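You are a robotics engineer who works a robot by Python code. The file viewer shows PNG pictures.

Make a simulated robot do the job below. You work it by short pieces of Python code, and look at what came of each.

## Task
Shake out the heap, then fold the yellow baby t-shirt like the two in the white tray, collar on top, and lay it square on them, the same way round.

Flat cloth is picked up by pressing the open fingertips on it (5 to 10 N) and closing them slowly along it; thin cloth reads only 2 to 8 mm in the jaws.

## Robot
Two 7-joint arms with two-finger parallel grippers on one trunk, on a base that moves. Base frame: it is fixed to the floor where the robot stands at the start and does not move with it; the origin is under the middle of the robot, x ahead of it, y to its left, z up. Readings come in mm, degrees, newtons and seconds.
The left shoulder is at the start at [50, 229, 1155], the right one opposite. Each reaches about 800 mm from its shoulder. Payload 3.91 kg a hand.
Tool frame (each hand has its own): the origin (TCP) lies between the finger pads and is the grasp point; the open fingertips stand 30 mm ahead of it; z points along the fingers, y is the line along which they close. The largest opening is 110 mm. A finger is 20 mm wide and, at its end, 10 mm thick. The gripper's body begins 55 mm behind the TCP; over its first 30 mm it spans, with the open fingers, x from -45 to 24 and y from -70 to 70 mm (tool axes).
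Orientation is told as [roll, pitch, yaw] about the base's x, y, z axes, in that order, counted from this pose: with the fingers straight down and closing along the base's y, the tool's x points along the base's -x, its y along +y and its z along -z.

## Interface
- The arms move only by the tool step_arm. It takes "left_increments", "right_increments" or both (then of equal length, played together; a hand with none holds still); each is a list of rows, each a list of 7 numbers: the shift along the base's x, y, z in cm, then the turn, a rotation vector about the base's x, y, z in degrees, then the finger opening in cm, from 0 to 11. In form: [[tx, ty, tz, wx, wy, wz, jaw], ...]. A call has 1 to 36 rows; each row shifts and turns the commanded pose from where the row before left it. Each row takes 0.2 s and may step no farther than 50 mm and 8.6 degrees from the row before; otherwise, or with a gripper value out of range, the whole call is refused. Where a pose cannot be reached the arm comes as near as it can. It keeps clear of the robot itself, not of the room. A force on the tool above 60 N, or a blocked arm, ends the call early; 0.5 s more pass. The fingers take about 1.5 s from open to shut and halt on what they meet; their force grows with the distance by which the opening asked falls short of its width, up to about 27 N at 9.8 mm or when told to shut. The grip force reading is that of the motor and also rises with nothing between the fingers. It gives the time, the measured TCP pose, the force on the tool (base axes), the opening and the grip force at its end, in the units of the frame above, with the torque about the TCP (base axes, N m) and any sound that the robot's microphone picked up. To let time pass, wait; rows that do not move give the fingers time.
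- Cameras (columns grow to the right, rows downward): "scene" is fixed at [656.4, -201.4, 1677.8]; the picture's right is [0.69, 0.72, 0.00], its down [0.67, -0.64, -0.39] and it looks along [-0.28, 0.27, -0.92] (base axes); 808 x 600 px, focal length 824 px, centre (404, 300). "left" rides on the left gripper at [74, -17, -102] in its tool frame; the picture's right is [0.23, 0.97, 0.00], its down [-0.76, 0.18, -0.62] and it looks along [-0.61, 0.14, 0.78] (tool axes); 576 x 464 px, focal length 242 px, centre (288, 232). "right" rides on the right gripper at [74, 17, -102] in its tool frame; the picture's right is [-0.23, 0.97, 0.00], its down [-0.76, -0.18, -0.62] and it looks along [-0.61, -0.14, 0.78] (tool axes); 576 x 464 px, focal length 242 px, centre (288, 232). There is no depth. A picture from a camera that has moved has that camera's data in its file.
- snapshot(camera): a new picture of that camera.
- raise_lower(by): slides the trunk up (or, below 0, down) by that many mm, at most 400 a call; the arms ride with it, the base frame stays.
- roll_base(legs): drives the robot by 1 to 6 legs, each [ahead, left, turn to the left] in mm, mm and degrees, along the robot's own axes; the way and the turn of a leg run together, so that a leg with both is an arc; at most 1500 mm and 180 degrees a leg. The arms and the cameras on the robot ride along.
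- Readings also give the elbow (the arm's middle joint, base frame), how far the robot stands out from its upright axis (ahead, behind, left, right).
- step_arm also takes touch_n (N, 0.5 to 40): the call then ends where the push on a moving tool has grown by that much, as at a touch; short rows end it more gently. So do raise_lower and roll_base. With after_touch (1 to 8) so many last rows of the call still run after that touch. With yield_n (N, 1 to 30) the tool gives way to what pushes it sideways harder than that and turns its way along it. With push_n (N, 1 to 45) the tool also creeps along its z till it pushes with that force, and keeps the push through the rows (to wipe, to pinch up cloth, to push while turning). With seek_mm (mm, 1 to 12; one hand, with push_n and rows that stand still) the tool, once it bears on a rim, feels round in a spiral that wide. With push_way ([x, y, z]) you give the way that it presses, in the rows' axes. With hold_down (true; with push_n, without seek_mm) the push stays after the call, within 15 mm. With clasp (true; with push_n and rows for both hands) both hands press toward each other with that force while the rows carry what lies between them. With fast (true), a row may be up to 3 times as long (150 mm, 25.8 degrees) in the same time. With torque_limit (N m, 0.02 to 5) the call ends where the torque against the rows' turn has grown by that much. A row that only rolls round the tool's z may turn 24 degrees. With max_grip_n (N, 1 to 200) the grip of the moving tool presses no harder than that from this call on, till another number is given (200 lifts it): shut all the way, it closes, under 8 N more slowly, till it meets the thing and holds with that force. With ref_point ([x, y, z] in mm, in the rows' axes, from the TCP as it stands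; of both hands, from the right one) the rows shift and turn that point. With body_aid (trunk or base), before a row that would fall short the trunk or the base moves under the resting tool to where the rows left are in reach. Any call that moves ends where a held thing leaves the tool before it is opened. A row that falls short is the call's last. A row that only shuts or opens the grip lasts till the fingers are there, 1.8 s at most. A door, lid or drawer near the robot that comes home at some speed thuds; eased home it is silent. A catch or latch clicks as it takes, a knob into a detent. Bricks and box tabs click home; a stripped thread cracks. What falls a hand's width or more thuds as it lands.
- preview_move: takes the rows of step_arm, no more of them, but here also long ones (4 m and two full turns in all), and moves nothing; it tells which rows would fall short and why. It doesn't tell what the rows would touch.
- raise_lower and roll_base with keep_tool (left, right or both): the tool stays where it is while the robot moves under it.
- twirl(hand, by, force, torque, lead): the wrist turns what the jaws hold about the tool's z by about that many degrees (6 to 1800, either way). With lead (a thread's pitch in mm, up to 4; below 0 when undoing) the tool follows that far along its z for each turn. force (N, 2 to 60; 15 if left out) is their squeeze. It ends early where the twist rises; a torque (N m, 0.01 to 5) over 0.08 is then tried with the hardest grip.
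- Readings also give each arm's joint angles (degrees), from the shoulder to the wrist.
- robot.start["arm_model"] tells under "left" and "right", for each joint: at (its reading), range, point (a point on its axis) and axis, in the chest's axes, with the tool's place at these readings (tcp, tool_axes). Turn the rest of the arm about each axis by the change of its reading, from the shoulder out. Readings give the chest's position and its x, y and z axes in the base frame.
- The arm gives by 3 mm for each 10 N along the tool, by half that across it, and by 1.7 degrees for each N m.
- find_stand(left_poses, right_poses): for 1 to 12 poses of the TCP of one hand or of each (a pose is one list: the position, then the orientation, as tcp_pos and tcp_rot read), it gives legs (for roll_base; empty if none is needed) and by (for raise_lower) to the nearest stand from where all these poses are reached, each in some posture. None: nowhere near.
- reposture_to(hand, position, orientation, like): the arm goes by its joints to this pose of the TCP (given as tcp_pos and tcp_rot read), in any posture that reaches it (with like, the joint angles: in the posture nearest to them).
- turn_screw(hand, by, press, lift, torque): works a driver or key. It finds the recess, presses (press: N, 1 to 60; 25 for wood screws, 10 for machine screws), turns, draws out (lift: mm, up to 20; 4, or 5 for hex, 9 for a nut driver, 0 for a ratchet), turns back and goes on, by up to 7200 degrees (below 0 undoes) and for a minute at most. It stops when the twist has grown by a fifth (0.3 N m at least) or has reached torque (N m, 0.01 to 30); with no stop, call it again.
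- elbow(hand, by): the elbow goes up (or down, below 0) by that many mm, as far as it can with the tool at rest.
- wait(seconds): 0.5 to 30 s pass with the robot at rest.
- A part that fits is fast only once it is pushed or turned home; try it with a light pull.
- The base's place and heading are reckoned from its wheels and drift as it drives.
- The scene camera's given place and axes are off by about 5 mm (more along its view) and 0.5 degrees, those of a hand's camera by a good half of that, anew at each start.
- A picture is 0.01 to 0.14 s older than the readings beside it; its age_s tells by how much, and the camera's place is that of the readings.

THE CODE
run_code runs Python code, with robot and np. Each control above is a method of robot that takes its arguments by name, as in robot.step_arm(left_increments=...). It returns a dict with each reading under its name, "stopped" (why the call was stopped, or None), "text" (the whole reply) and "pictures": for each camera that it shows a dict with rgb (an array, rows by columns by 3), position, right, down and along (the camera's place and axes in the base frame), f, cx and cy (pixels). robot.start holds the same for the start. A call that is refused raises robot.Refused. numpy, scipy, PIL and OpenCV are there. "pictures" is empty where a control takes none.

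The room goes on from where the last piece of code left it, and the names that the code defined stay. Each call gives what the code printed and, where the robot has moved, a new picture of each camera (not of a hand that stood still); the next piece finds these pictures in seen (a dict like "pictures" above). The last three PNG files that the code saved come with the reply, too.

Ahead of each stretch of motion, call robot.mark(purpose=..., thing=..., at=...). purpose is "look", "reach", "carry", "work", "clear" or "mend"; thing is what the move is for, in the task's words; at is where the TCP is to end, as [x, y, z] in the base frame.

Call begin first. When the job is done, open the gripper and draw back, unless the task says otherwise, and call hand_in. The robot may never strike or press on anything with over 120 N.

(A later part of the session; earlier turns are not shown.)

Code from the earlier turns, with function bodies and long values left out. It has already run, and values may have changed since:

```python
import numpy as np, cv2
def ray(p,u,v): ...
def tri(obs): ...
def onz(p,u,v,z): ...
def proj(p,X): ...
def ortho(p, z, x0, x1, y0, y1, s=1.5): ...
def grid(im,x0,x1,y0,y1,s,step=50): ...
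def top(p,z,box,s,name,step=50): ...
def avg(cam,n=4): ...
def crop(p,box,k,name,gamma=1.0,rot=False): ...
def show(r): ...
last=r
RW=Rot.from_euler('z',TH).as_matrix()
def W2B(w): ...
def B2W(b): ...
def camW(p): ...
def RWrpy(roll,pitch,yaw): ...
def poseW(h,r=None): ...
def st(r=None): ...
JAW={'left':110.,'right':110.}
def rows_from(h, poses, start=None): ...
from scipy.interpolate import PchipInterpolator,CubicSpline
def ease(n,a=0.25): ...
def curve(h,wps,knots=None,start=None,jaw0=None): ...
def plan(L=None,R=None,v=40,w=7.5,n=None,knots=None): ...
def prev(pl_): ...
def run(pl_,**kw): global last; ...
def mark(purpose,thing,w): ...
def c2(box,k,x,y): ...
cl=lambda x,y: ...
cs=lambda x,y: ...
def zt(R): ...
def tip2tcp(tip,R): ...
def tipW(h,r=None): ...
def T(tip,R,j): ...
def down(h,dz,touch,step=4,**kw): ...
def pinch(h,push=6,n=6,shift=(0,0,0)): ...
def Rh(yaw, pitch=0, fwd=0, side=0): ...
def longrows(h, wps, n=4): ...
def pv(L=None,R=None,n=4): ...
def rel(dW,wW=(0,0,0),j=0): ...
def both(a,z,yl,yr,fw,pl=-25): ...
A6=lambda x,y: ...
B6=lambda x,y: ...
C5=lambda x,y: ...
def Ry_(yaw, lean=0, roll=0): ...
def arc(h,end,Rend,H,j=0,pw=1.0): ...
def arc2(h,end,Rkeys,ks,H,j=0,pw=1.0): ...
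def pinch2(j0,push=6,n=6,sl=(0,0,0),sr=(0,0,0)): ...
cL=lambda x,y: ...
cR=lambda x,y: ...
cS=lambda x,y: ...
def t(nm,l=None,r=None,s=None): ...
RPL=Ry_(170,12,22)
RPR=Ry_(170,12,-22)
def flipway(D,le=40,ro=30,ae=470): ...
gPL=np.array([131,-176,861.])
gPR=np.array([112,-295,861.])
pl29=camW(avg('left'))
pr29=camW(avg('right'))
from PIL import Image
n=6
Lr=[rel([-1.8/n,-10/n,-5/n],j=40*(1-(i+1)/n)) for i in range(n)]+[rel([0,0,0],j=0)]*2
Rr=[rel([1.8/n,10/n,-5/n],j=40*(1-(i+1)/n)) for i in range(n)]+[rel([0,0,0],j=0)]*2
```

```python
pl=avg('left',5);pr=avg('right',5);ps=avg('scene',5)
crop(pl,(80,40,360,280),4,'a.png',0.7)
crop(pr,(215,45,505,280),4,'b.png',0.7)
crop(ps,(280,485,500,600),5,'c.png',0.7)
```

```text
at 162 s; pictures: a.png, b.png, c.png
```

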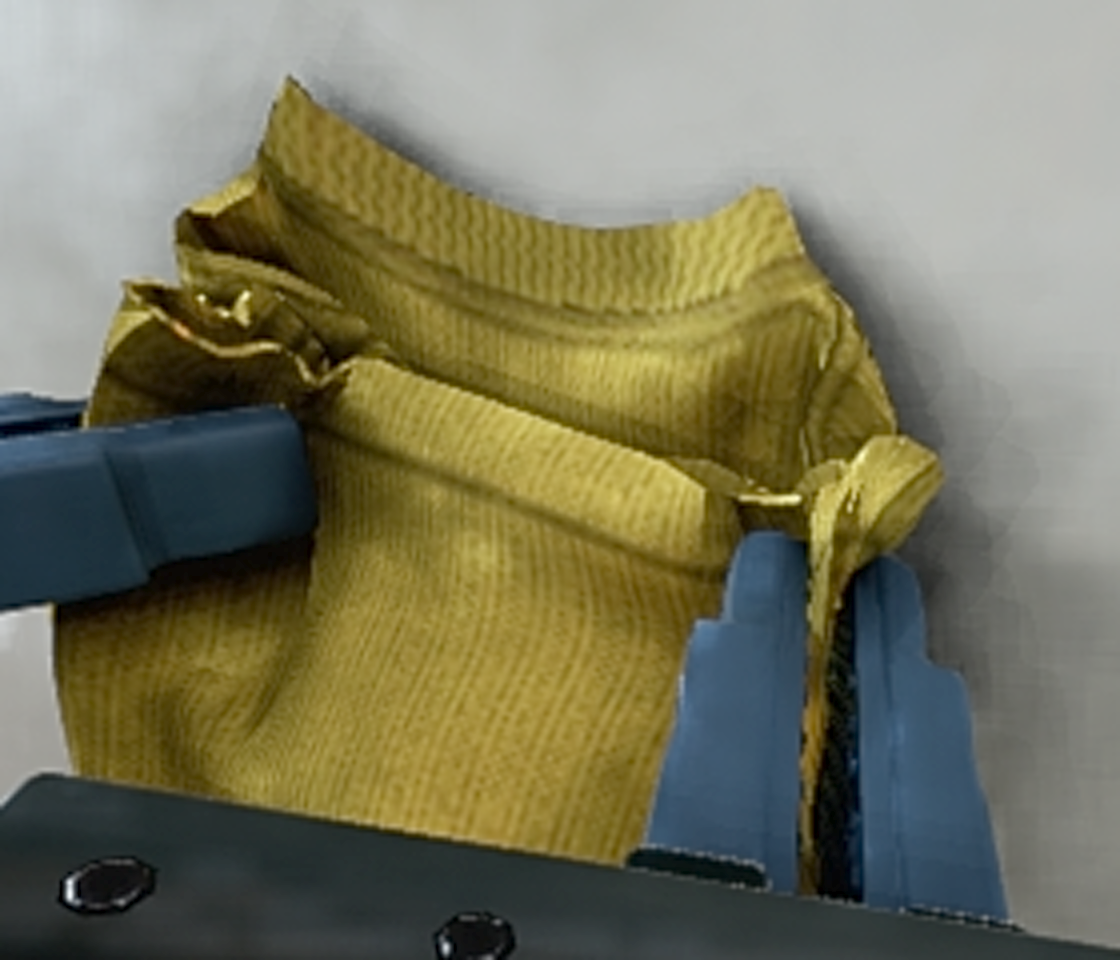

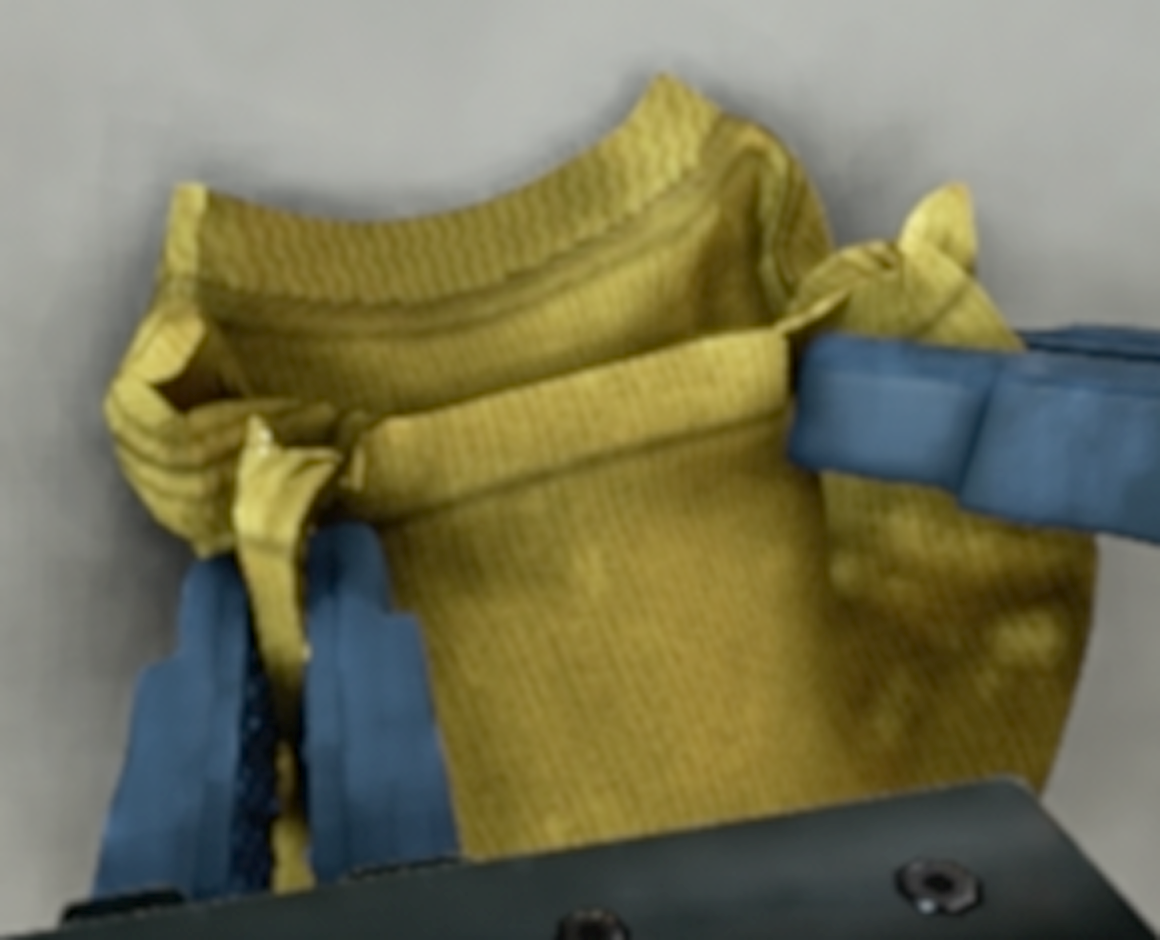

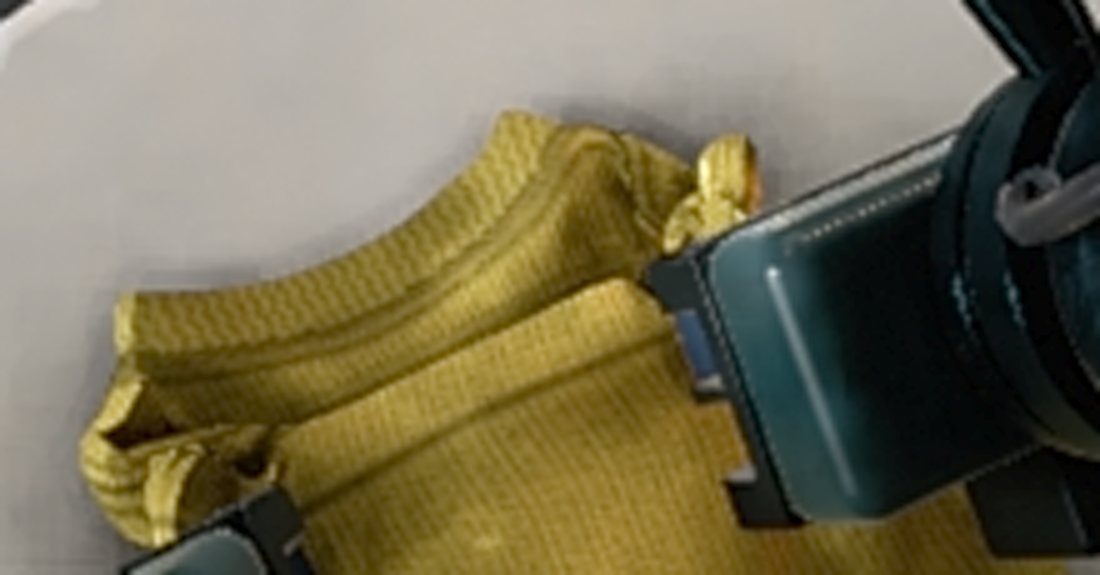

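```python
mark('carry','yellow baby t-shirt',[130,-237,920])
pl_=plan(L=[T([135,-185,893],Ry_(176,16,24),0)],R=[T([122,-289,893],Ry_(166,16,-24),0)],v=12)
prev(pl_)
r=run(pl_)
print(tipW('left'),tipW('right'))
pl=avg('left',4);pr=avg('right',4)
crop(pl,(60,40,380,290),3,'a.png',0.7)
crop(pr,(200,40,520,290),3,'b.png',0.7)
```

```text
4 rows: every row is in reach
t 163.5 stopped None
left W [ 146.  -174.4  915.9] [-24.8  14.9 -10.6] F [0.1, 0.8, 0.5] w 4.5 g 22.5 J [83.6, 33.2, -92.9, 76.7, -64.9, 81.5, -147.6] elbW [ -26.   87. 1123.]
right W [ 128.  -302.2  918.1] [24.8 14.3 -7.4] F [1.2, 0.1, 0.5] w 6.9 g 21.0 J [73.9, 24.2, -79.5, 84.8, -82.2, 75.0, -112.9] elbW [ -10. -635. 1078.]
chest [-342. -295. 1156.] [-375.0, 128.0] {}
[ 136.78328367 -185.49150047  889.58236678] [ 122.99942169 -288.84401382  891.71048028]
at 164 s; pictures: scene, right, left, a.png, b.png
```

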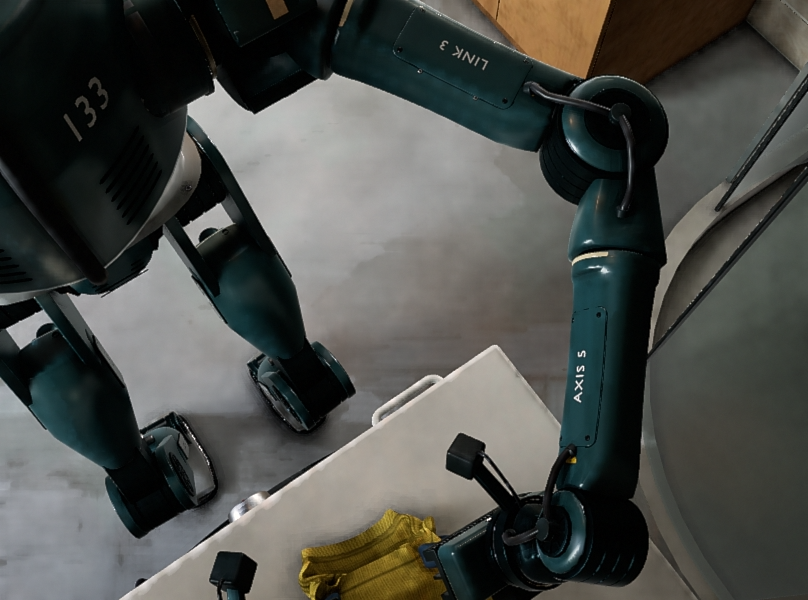

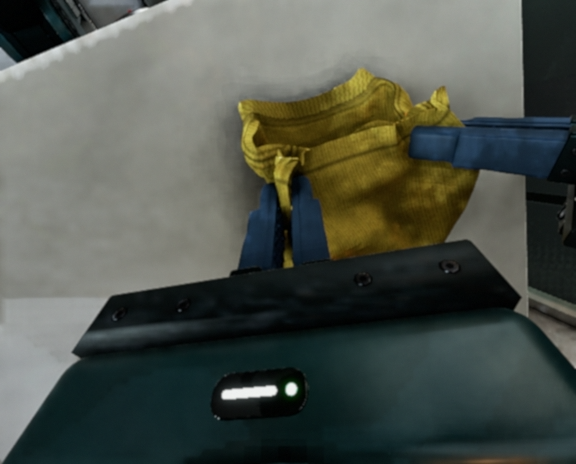

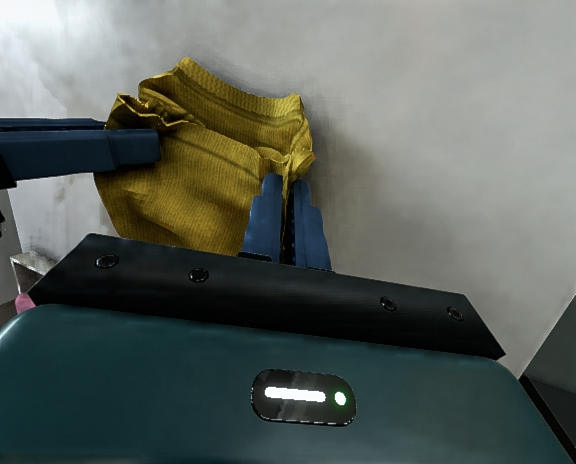

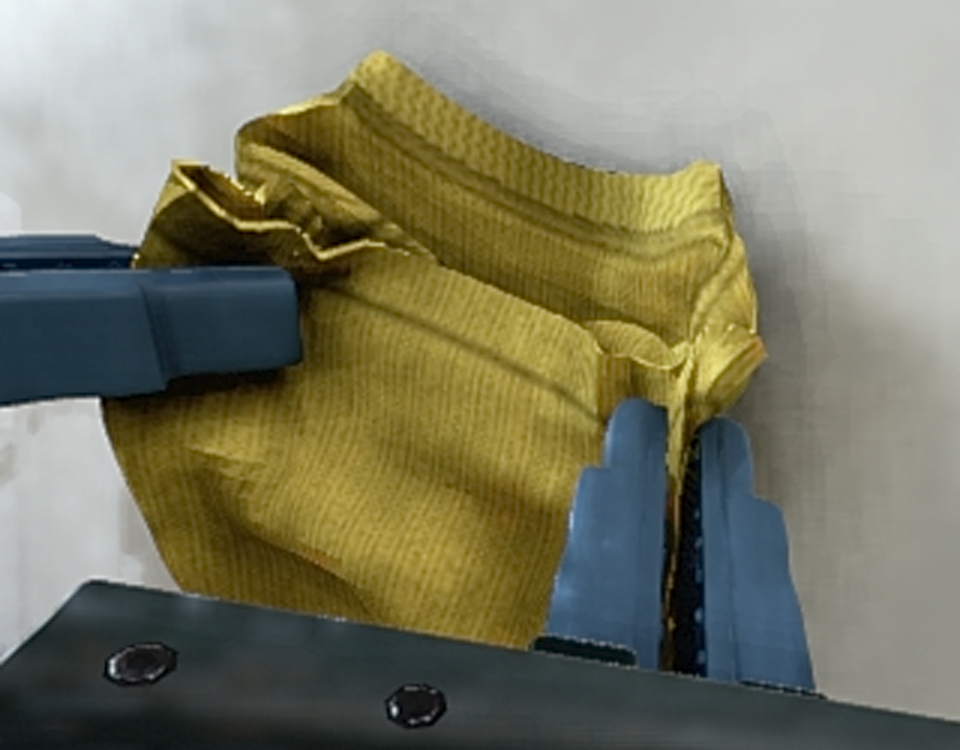

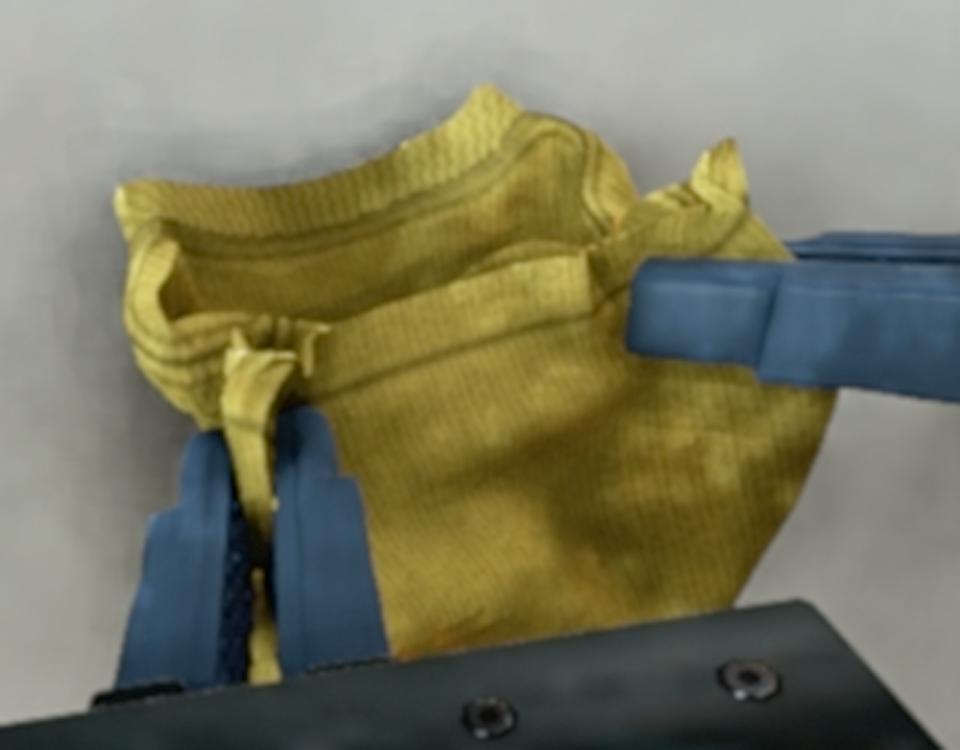

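```python
L_,R_=camW(pl),camW(pr)
def cl(u,v): return (L_,60+u/3,40+v/3)
def cr(u,v): return (R_,200+u/3,40+v/3)
print('collar R',tri([cl(378,52),cr(118,190)]))
print('collar L',tri([cl(715,163),cr(485,87)]))
print('neck base L',tri([cl(725,215),cr(525,117)]))
print('shoulder R',tri([cl(240,135),cr(150,300)]))
print('hem L tip',tri([cl(765,345),cr(730,140)]))
```

```text
collar R (array([  62.62197672, -283.74035678,  868.25875223]), [0.1, 0.1])
collar L (array([  78.14638206, -196.02953373,  869.00227417]), [0.3, 0.3])
neck base L (array([  87.89872376, -190.83948587,  872.58796185]), [0.1, 0.1])
shoulder R (array([  85.00798562, -294.57316004,  896.93139818]), [2.5, 2.5])
hem L tip (array([ 110.06564754, -169.7460006 ,  903.48923636]), [0.7, 0.7])
at 164 s; pictures: none, as the robot has not moved
```

```python
def hlr(h,guess):
    from scipy.optimize import least_squares
    R=poseW(h)[1]
    return least_squares(lambda x:(Ry_(*x)*R.inv()).as_rotvec(),guess).x
def tipcurve(h,wps,knots,guess,jaws=None):
    # wps: rows of [a,b,z,heading,lean,roll]
    X=np.array([np.r_[tipW(h),hlr(h,guess)]]+[list(w) for w in wps],float)
    f=PchipInterpolator(knots,X)
    J=jaws if jaws is not None else [JAW[h]]*len(X)
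    def g(s):
        x=f(np.clip(s,0,1));R=Ry_(*x[3:]);return (tip2tcp(x[:3],R),R,float(np.interp(s,knots,J)))
    g.f=f
    return g
kn=[0,0.45,1]
gl=tipcurve('left',[[172,-192,950,220,32,25],[235,-197,1040,270,55,15]],kn,[176,16,24])
gr=tipcurve('right',[[164,-294,950,130,32,-25],[235,-299,1040,90,55,-15]],kn,[166,16,-24])
for s in np.linspace(0,1,6):
    print(round(s,2),gl.f(s).round(),gr.f(s).round(),np.linalg.norm(gl.f(s)[:3]-gr.f(s)[:3]).round(1))
pl_=plan(L=gl,R=gr,v=30,w=7)
r=prev(pl_)
if 'every row' in r['text']:
    mark('carry','yellow baby t-shirt',[235,-248,1057])
    r=run(pl_)
    print(tipW('left'),tipW('right'))
```

```text
0.0 [ 137. -185.  890.  176.   16.   24.] [ 123. -289.  892.  166.   16.  -24.] 104.3
0.2 [ 151. -189.  915.  196.   23.   25.] [ 139. -291.  916.  150.   23.  -25.] 103.2
0.4 [ 167. -191.  943.  215.   30.   25.] [ 159. -293.  943.  134.   30.  -25.] 102.4
0.6 [ 187. -194.  973.  234.   38.   24.] [ 181. -295.  972.  119.   38.  -24.] 102.0
0.8 [ 209. -196. 1005.  252.   46.   20.] [ 206. -297. 1005.  104.   46.  -20.] 101.9
1.0 [ 235. -197. 1040.  270.   55.   15.] [ 235. -299. 1040.   90.   55.  -15.] 102.0
15 rows: every row is in reach
t 167.0 stopped None
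left W [ 230.  -174.3 1058.5] [-25.4  52.2  69.2] F [-0.2, -1.6, -0.4] w 4.2 g 21.7 J [88.9, 44.1, -87.0, 78.9, -45.5, 55.5, -77.6] elbW [ -55.  133. 1152.]
right W [ 232.8 -322.5 1054.6] [ 24.7  52.5 -69.8] F [0.2, 2.7, -1.4] w 6.3 g 19.9 J [75.6, 30.4, -65.7, 78.1, -70.2, 58.8, -60.9] elbW [ -21. -665. 1097.]
chest [-343. -297. 1157.] [-375.0, 128.0] {}
[ 234.41830555 -198.85388306 1041.89018282] [ 237.10721203 -297.82887107 1038.00805791]
at 167 s; pictures: scene, right, left
```

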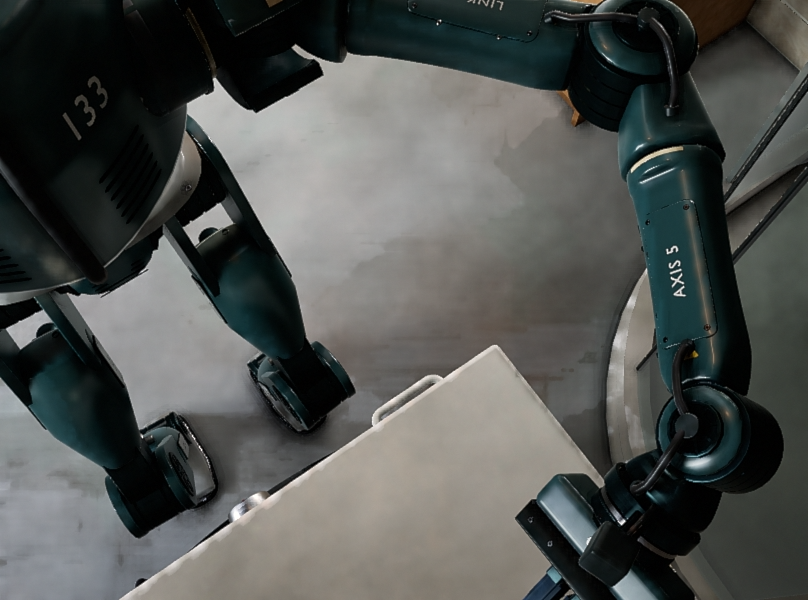

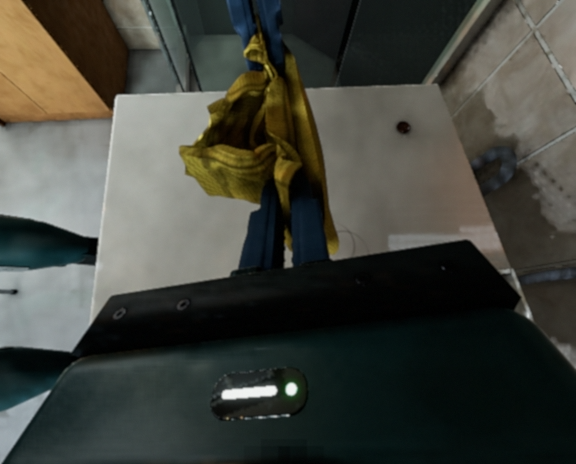

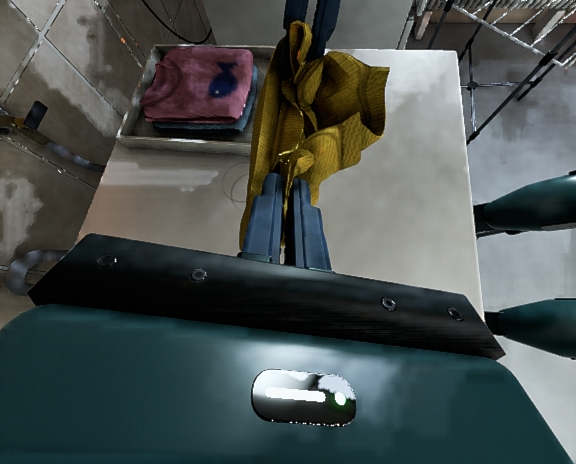

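```python
pl=avg('left',6);pr=avg('right',6)
crop(pl,(200,0,420,280),4,'a.png',0.6)
crop(pr,(150,0,370,280),4,'b.png',0.6)
crop(pl,(100,30,300,170),5,'c.png',0.7)
```

```text
at 169 s; pictures: a.png, b.png, c.png
```

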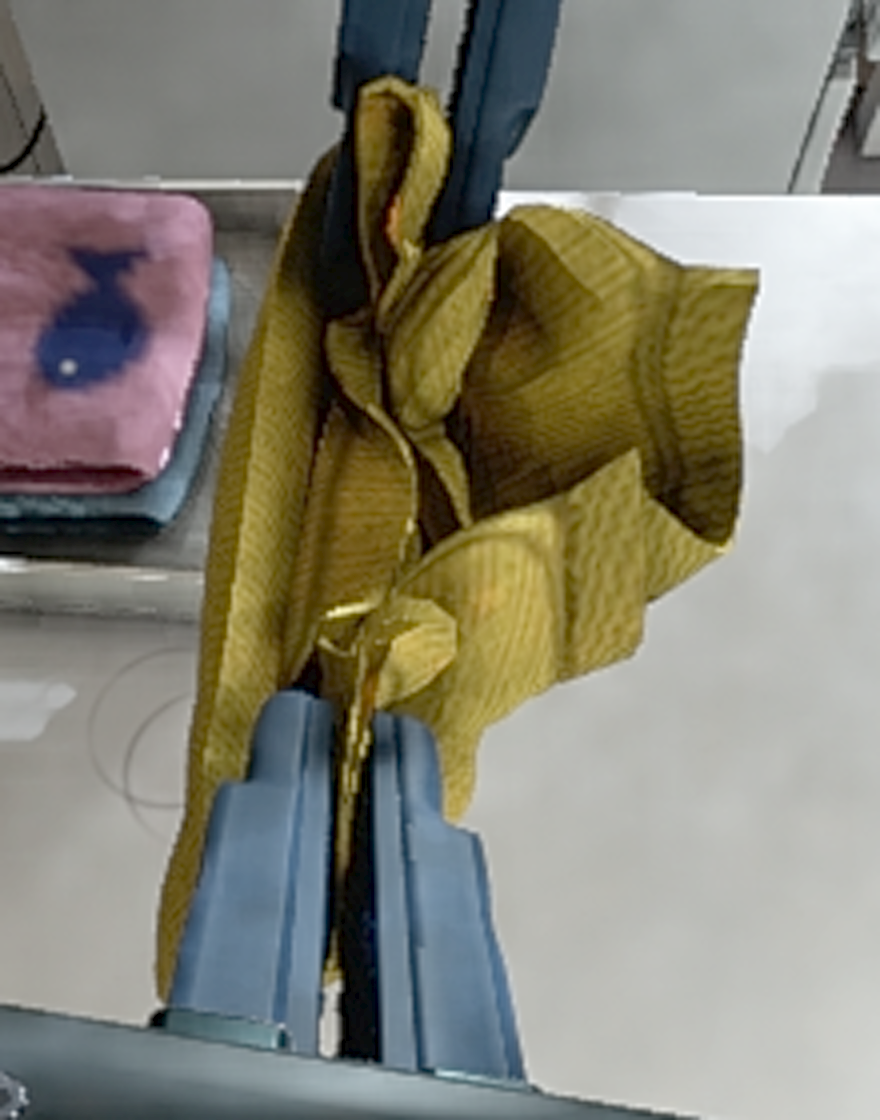

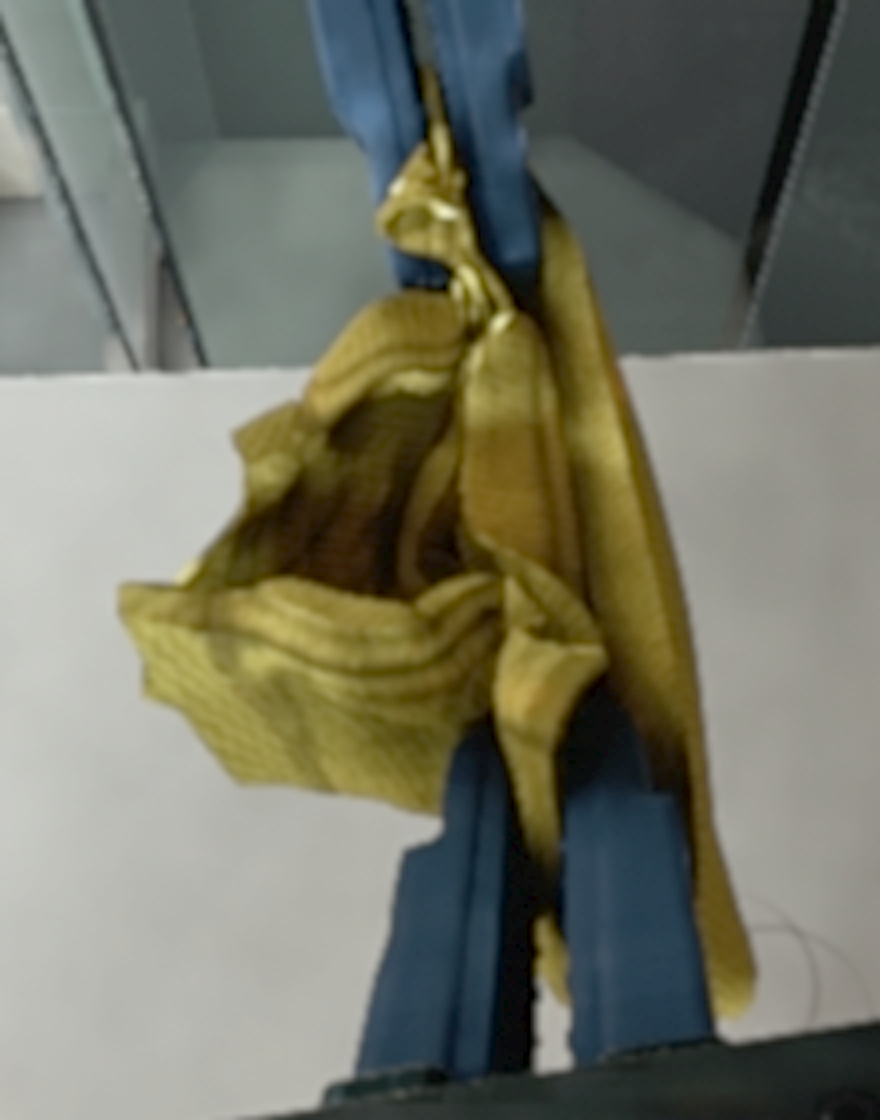

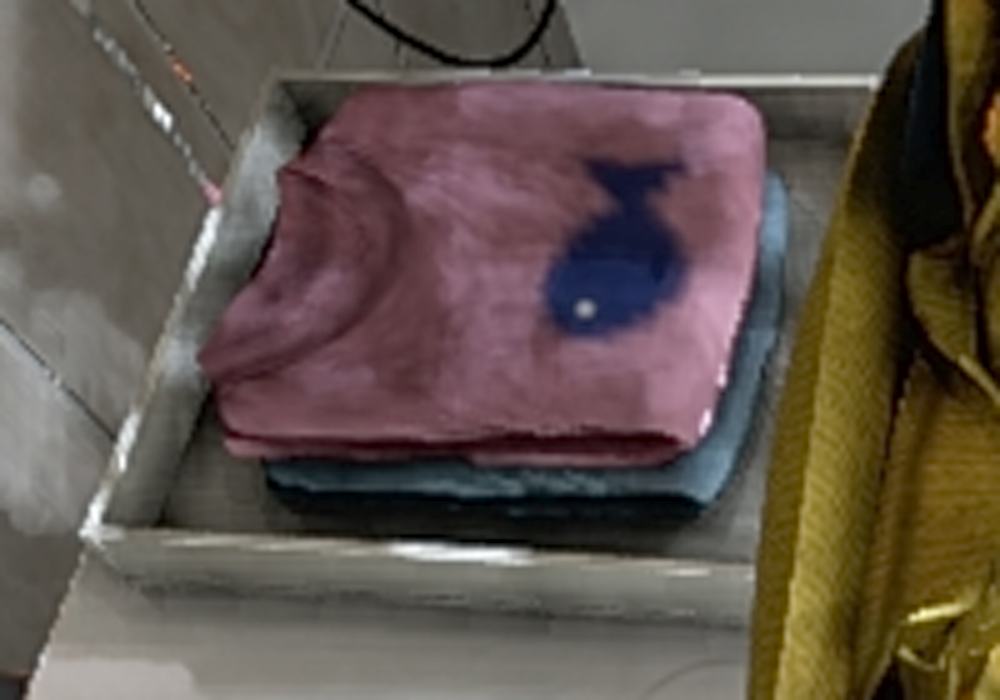

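```python
L_,R_=camW(pl),camW(pr)
def cs(u,v): return (100+u/5,30+v/5)
for nm,uv,z in [('fold L',(700,440),886),('fold R',(762,100),886),('sh L',(220,410),890),('sh R',(350,90),890),('col L',(200,358),892),('col R',(280,172),892),('eye',(585,308),890),('rim far L',(88,535),868),('rim far R',(275,78),868),('rim L near',(745,570),868)]:
    print(nm,onz(L_,*cs(*uv),z).round(1))
top(L_,890,(300,580,-600,-320),3,'a.png',20)
def cl(u,v): return (L_,200+u/4,v/4)
def cr(u,v): return (R_,150+u/4,v/4)
print('collar R',tri([cl(758,270),cr(120,588)]))
print('collar L',tri([cl(638,450),cr(235,435)]))
print('hem R loop',tri([cl(385,80),cr(600,655)]))
import time
def layway(D,le=40,ro=30,ae=453):
    D=np.array(D,float)
    L=[T(np.array([335,-408,1040])-D,Ry_(280,55,25),0),T(np.array([410,-408,985])-D,Ry_(320,52,0),0),T(np.array([ae,-408,912])-D,Ry_(0,le,-ro),0)]
    R=[T(np.array([335,-510,1040])-D,Ry_(80,55,-25),0),T(np.array([410,-510,985])-D,Ry_(40,52,0),0),T(np.array([ae,-510,912])-D,Ry_(0,le,ro),0)]
    return L,R
for D in [(0,0,0),(0,-100,0),(0,-160,0),(25,-160,0),(48,-160,0)]:
    print(D,pv(*layway(D)))
```

```text
fold L [ 344.  -394.8  886. ]
fold R [ 349.1 -536.   886. ]
sh L [ 498.7 -393.9  890. ]
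sh R [ 494.4 -532.   890. ]
col L [ 510.  -411.9  892. ]
col R [ 506.8 -491.1  892. ]
eye [ 388.9 -439.8  890. ]
rim far L [ 550.3 -361.2  868. ]
rim far R [ 547.6 -568.   868. ]
rim L near [ 328.4 -362.9  868. ]
collar R (array([ 179.42448773, -278.06865186, 1064.075958  ]), [0.2, 0.2])
collar L (array([ 194.31061347, -248.58738819, 1058.73065524]), [0.9, 0.9])
hem R loop (array([ 238.55626937, -300.44697909, 1075.52043241]), [0.1, 0.1])
(0, 0, 0) left hand would fall short: row 8, 9, 10, 11, 12 (row 8: the arm is stretched; short by 4.0 mm and 2.0 degrees; no clear posture reaches the last pose from here; it does with the base 71.0 mm ahead and -71.0 to the left and the trunk moved by -150.0; with body_aid the robot looks for a place from which the rows are in reach)
(0, -100, 0) left hand would fall short: row 11, 12 (row 11: the arm is stretched; short by 9.0 mm and 5.0 degrees; no clear posture reaches the last pose from here; it does with the base 100.0 mm ahead and 0.0 to the left; with body_aid the robot looks for a place from which the rows are in reach)
(0, -160, 0) left hand would fall short: row 12 (row 12: the arm is stretched; short by 12.0 mm and 7.0 degrees; the last pose is in reach with the trunk moved by -100.0 mm; with body_aid the robot looks for a place from which the rows are in reach)
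right hand would fall short: row 12 (row 12: the arm is stretched; short by 5.0 mm and 3.0 de
(25, -160, 0) every row is in reach
(48, -160, 0) every row is in reach
at 169 s; pictures: scene, a.png
```

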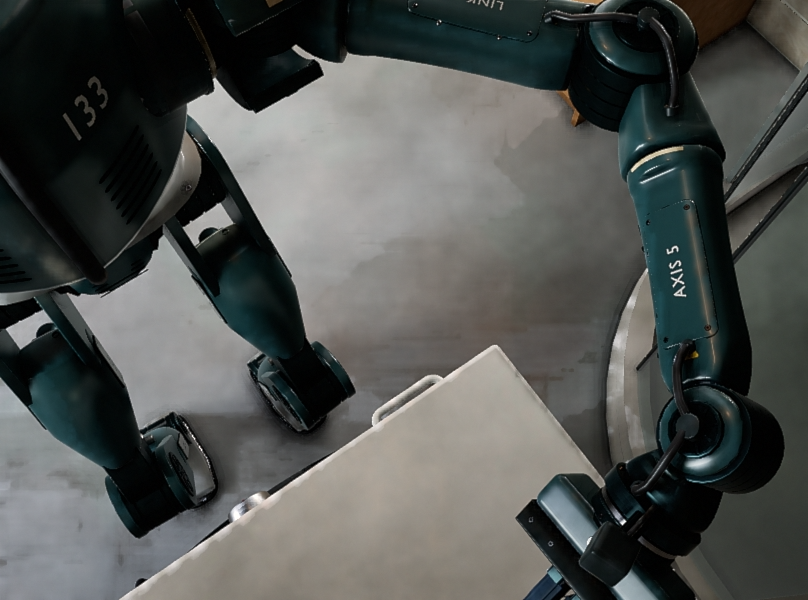

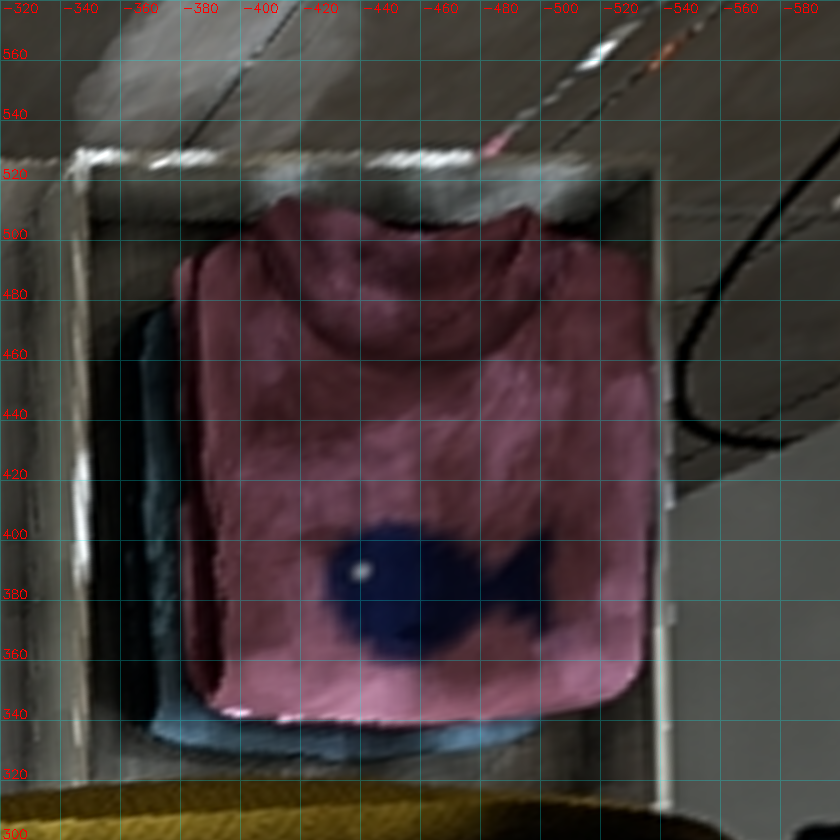

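```python
names=[k for k,v in globals().items() if isinstance(v,dict) and 'rgb' in v and 'along' in v]
for k in names:
    p=globals()[k]
    print(k,np.round(p['position']),np.round(p['along'],2),p['rgb'].shape)
S=robot.start['pictures']
for c in ['left','right']:
    crop(S[c],(0,0,576,464),2,f's_{c}.png',0.7)
    print(c,B2W(S[c]['position']).round(),(np.array(S[c]['along'])@RW).round(2))
print(last['text'])
```

```text
p [ 521. -259. 1005.] [ 0.47  0.05 -0.88] (464, 576, 3)
ps [ 656. -201. 1678.] [-0.28  0.27 -0.92] (600, 808, 3)
pl [ 702.  -92. 1178.] [ 0.06 -0.3  -0.95] (464, 576, 3)
pr [ 669. -321. 1175.] [ 0.15  0.28 -0.95] (464, 576, 3)
pl1 [ -11. -210. 1265.] [ 0.61  0.14 -0.78] (464, 576, 3)
pr1 [ -42. -461. 1285.] [ 0.61 -0.14 -0.78] (464, 576, 3)
ps1 [ 187. -248. 1678.] [-0.32  0.22 -0.92] (600, 808, 3)
ps0 [ 187. -248. 1678.] [-0.32  0.22 -0.92] (600, 808, 3)
pr2 [ 244. -427. 1133.] [ 0.77 -0.14 -0.63] (464, 576, 3)
pl0 [-179.  -18. 1266.] [ 0.58  0.24 -0.78] (464, 576, 3)
pl3 [ -37. -108. 1024.] [ 0.75 -0.43 -0.5 ] (464, 576, 3)
pr3 [ 212. -194. 1078.] [-0.15 -0.27 -0.95] (464, 576, 3)
pr4 [ 217. -173. 1010.] [-0.14 -0.27 -0.95] (464, 576, 3)
ps5 [ 187. -248. 1678.] [-0.32  0.22 -0.92] (600, 808, 3)
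pl5 [-39.  -5. 941.] [ 0.56 -0.75 -0.36] (464, 576, 3)
pr5 [ -28. -381.  972.] [ 0.35  0.77 -0.53] (464, 576, 3)
ps6 [ 187. -248. 1678.] [-0.32  0.22 -0.92] (600, 808, 3)
pl6 [  50.  -78. 1208.] [ 0.75 -0.19 -0.64] (464, 576, 3)
pr6 [ 183. -408. 1157.] [-0.52  0.19 -0.83] (464, 576, 3)
ps7 [ 187. -248. 1678.] [-0.32  0.22 -0.92] (600, 808, 3)
pl7 [ 293. -197. 1069.] [-0.03 -0.16 -0.99] (464, 576, 3)
pr7 [ 208. -412. 1011.] [-0.66  0.41 -0.63] (464, 576, 3)
pl8 [ 307. -188. 1009.] [-0.02 -0.16 -0.99] (464, 576, 3)
pr8 [ 207. -339.  987.] [-0.6   0.19 -0.78] (464, 576, 3)
ps9 [ 187. -248. 1678.] [-0.32  0.22 -0.92] (600, 808, 3)
pl9 [ 331. -298. 1027.] [-0.09 -0.39 -0.92] (464, 576, 3)
pr9 [ 198. -498.  990.] [-0.62  0.41 -0.67] (464, 576, 3)
ps10 [ 187. -248. 1678.] [-0.32  0.22 -0.92] (600, 808, 3)
pl10 [ 353. -202.  998.] [-0.21 -0.57 -0.79] (464, 576, 3)
pr10 [ 154. -285. 1002.] [-0.22  0.59 -0.77] (464, 576, 3)
ps11 [ 187. -248. 1678.] [-0.32  0.22 -0.92] (600, 808, 3)
pl11 [ 273. -127. 1093.] [-0.25 -0.11 -0.96] (464, 576, 3)
pr11 [ 210. -401. 1127.] [-0.19  0.42 -0.89] (464, 576, 3)
pl12 [ 286. -242. 1076.] [-0.01  0.39 -0.92] (464, 576, 3)
pr12 [ 210. -401. 1127.] [-0.19  0.42 -0.89] (464, 576, 3)
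pl13 [ 372. -172. 1001.] [-0.42 -0.03 -0.91] (464, 576, 3)
pl14 [ 304. -256. 1076.] [-0.08  0.37 -0.93] (464, 576, 3)
pr14 [ 211. -400. 1128.] [-0.19  0.42 -0.89] (464, 576, 3)
pl15 [ 275. -297. 1016.] [ 0.01  0.47 -0.88] (464, 576, 3)
pr15 [ 211. -400. 1127.] [-0.19  0.42 -0.89] (464, 576, 3)
pl16 [ 347. -184. 1082.] [-0.41 -0.02 -0.91] (464, 576, 3)
pr16 [ 137. -350. 1133.] [-0.32  0.08 -0.95] (464, 576, 3)
pl17 [ 375. -193. 1007.] [-0.45 -0.04 -0.89] (464, 576, 3)
pl18 [ 386. -167. 1004.] [-0.41  0.06 -0.91] (464, 576, 3)
pr18 [ 137. -350. 1133.] [-0.32  0.08 -0.95] (464, 576, 3)
ps18 [ 187. -248. 1678.] [-0.32  0.22 -0.92] (600, 808, 3)
pl19 [ 391. -123. 1008.] [-0.29 -0.   -0.96] (464, 576, 3)
pr19 [ 333. -347. 1007.] [-0.1   0.21 -0.97] (464, 576, 3)
pl20 [ 407. -120. 1010.] [-0.18 -0.06 -0.98] (464, 576, 3)
pr20 [ 335. -348. 1008.] [-0.1   0.21 -0.97] (464, 576, 3)
ps20 [ 187. -248. 1678.] [-0.32  0.22 -0.92] (600, 808, 3)
pl21 [ 382. -128. 1040.] [-0.14 -0.16 -0.98] (464, 576, 3)
pr21 [ 149. -100. 1043.] [-0.07  0.04 -1.  ] (464, 576, 3)
pl22 [ 380. -119. 1005.] [-0.12 -0.27 -0.96] (464, 576, 3)
pr22 [ 157.  -88. 1009.] [-0.05  0.04 -1.  ] (464, 576, 3)
ps23 [ 187. -248. 1678.] [-0.32  0.22 -0.92] (600, 808, 3)
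pl23 [ 360. -231. 1016.] [-0.01  0.18 -0.98] (464, 576, 3)
pr23 [ 109. -342.  996.] [ 0.14  0.71 -0.69] (464, 576, 3)
ps24 [ 187. -248. 1678.] [-0.32  0.22 -0.92] (600, 808, 3)
pl24 [  94.  -47. 1067.] [ 0.12 -0.84 -0.52] (464, 576, 3)
pr24 [  38. -422. 1064.] [ 0.35  0.78 -0.53] (464, 576, 3)
ps25 [ 187. -248. 1678.] [-0.32  0.22 -0.92] (600, 808, 3)
pl25 [ 384. -139. 1050.] [-0.18 -0.2  -0.96] (464, 576, 3)
pr25 [ 373. -351. 1050.] [-0.12  0.23 -0.97] (464, 576, 3)
pl26 [ 387. -149. 1005.] [-0.17 -0.2  -0.97] (464, 576, 3)
pr26 [ 383. -338. 1004.] [-0.12  0.24 -0.96] (464, 576, 3)
ps27 [ 187. -248. 1678.] [-0.32  0.22 -0.92] (600, 808, 3)
pl27 [  60. -185. 1016.] [ 0.53  0.12 -0.84] (464, 576, 3)
pr27 [  35. -272. 1010.] [ 0.49 -0.24 -0.84] (464, 576, 3)
ps28 [ 187. -248. 1678.] [-0.32  0.22 -0.92] (600, 808, 3)
pl28 [  65. -129. 1108.] [ 0.59 -0.17 -0.79] (464, 576, 3)
pr28 [  29. -325. 1108.] [ 0.61 -0.04 -0.79] (464, 576, 3)
pl29 [  95. -129. 1004.] [ 0.39 -0.27 -0.88] (464, 576, 3)
pr29 [  62. -326. 1005.] [ 0.46  0.12 -0.88] (464, 576, 3)
L_ [ 215. -133. 1178.] [ 0.11 -0.29 -0.95] (464, 576, 3)
R_ [ 218. -365. 1175.] [ 0.1   0.29 -0.95] (464, 576, 3)
left [-179.  -18. 1266.] [ 0.58  0.24 -0.78]
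right [-171. -270. 1286.] [ 0.62 -0.04 -0.78]
time_s: 167.0
left_tcp_pos: [710.9, -135.1, 1058.5]
left_tcp_rot: [-25.4, 52.2, 60.2]
left_ft_force: [-0.2, -1.6, -0.4]
left_wrist_torque: [-0.06, -0.01, -0.06]
left_width: 4.2
left_grip_force: 21.7
left_joint angles: [88.9, 44.1, -87.0, 78.9, -45.5, 55.5, -77.6]
left_elbow: [477.4, 213.2, 1151.8]
right_tcp_pos: [690.5, -281.9, 1054.6]
right_tcp_rot: [24.7, 52.5, -78.8]
right_ft_force: [0.2, 2.7, -1.4]
right_wrist_torque: [0.06, -0.04, 0.08]
right_width: 6.3
right_grip_force: 19.9
right_joint angles: [75.6, 30.4, -65.7, 78.1, -70.2, 58.8, -60.9]
right_elbow: [386.2, -581.0, 1097.0]
left joints allow a turn about the tool's z of: [100.0, -280.0]
right joints allow a turn about the tool's z of: [290.0, -110.0]
trunk travel left (down, up): [-375.0, 128.0]
robot x, y, heading: [124.5, -163.5, -8.7]
stands out: [625.0, 295.0, 493.0, 443.0]
chest position: [126.3, -166.3, 1157.0]
chest axes: [[0.988, -0.1542, 0.0002], [0.1542, 0.988, 0.0], [-0.0002, 0.0001, 1.0]]
at 169 s; pictures: s_left.png, s_right.png
```

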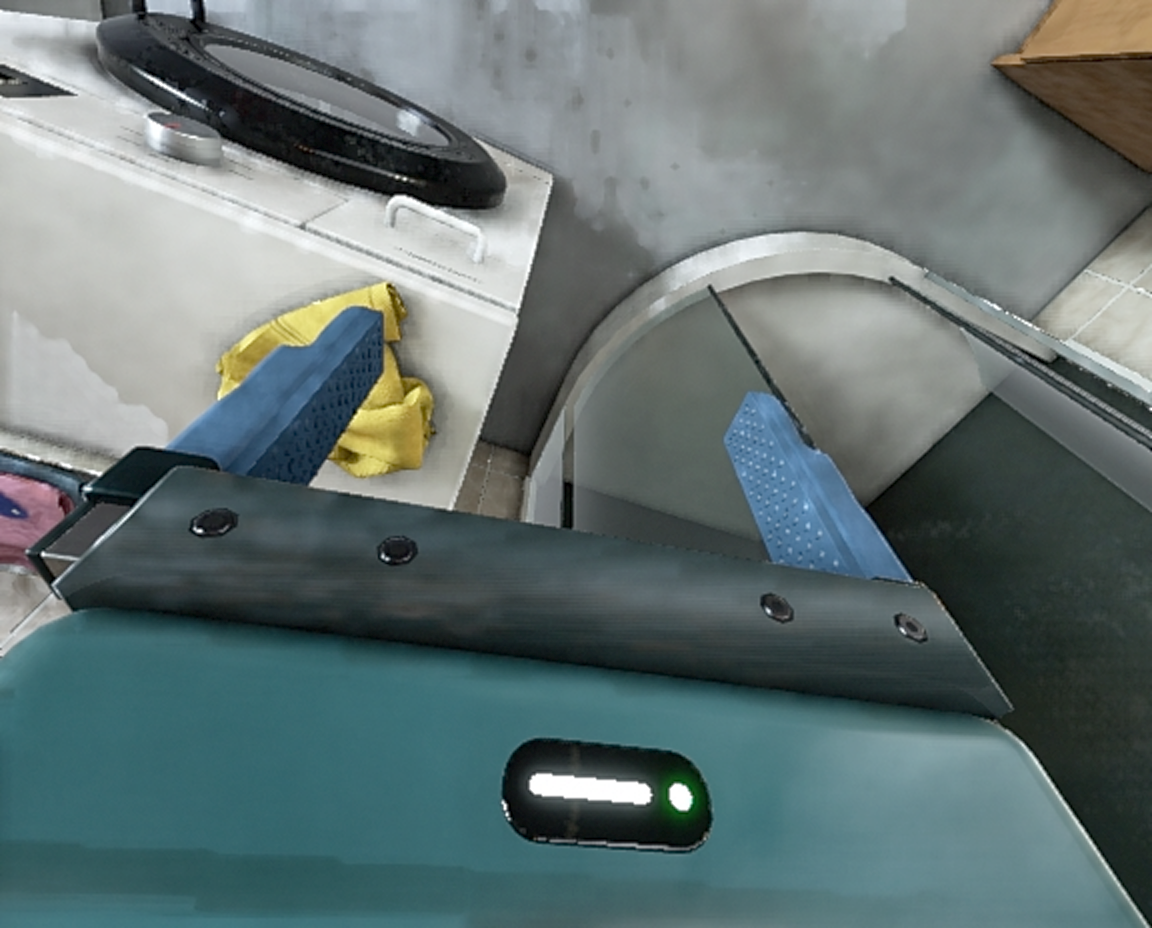

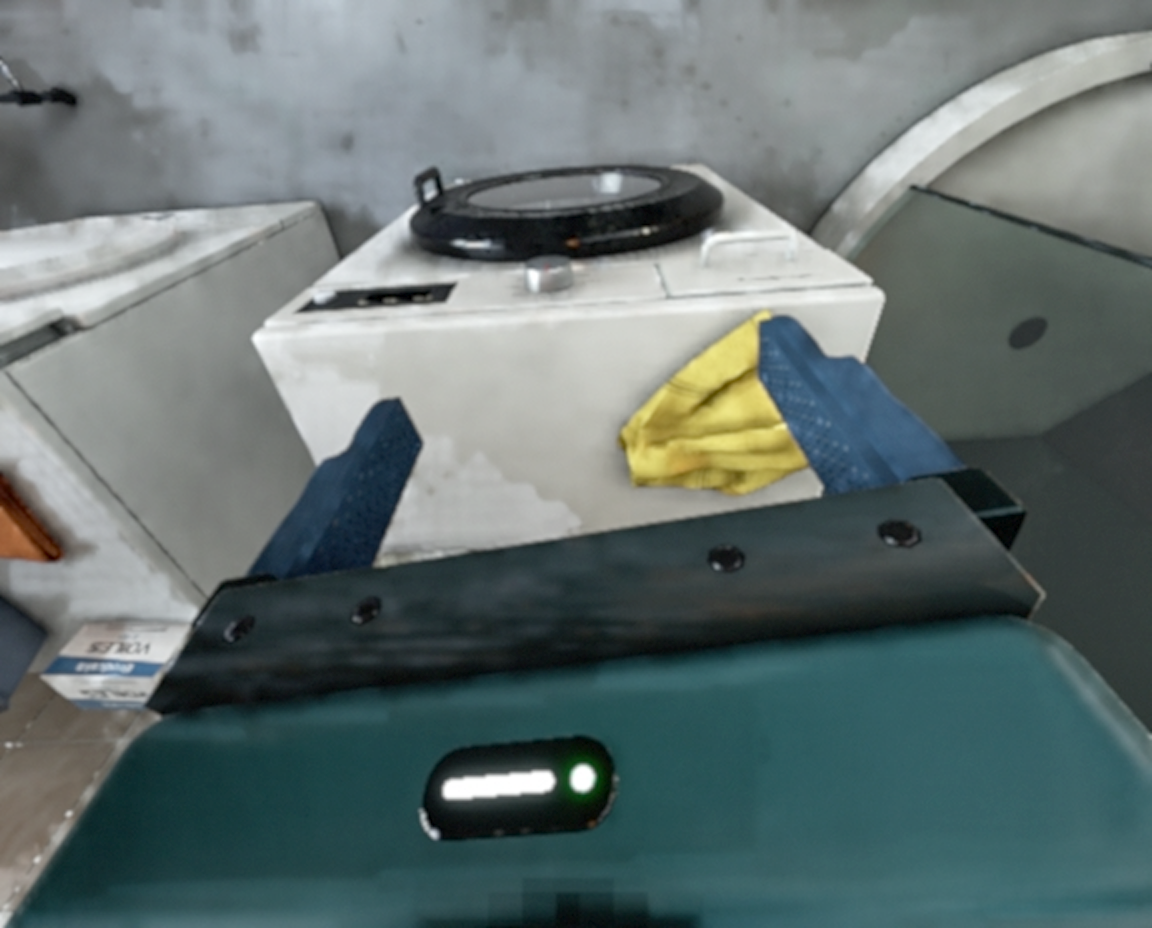

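```python
mark('carry','yellow baby t-shirt',[278,-408,1057])
r=robot.roll_base(legs=[[12,-135,0],[31,-27,0]]);last=r
st();print(tipW('left'),tipW('right'))
print([l for l in r['text'].split('\n') if 'robot x' in l or 'sound' in l.lower()])
```

```text
t 172.8 stopped stopped in leg 1: the robot was blocked (base on something outside, ahead, 0.24 m up); the commanded pose is now the measured one
left W [ 230.  -194.6 1058.5] [-25.3  52.1  69.3] F [-0.7, -2.4, 0.4] w 4.2 g 22.7 J [89.1, 44.0, -87.1, 79.0, -45.5, 55.4, -77.5] elbW [ -56.  116. 1153.]
right W [ 233.4 -339.3 1054.6] [ 24.8  52.3 -69.5] F [0.6, 2.1, -0.5] w 6.3 g 19.9 J [75.7, 30.3, -65.8, 78.2, -70.3, 58.7, -60.7] elbW [ -20. -683. 1096.]
chest [-341. -314. 1156.] [-376.0, 127.0] {}
[ 234.40468399 -219.17192087 1041.8390641 ] [ 237.68625561 -314.66793157 1037.94608576]
['robot x, y, heading: [123.0, -183.4, -8.7]']
at 173 s; pictures: scene, right, left
```

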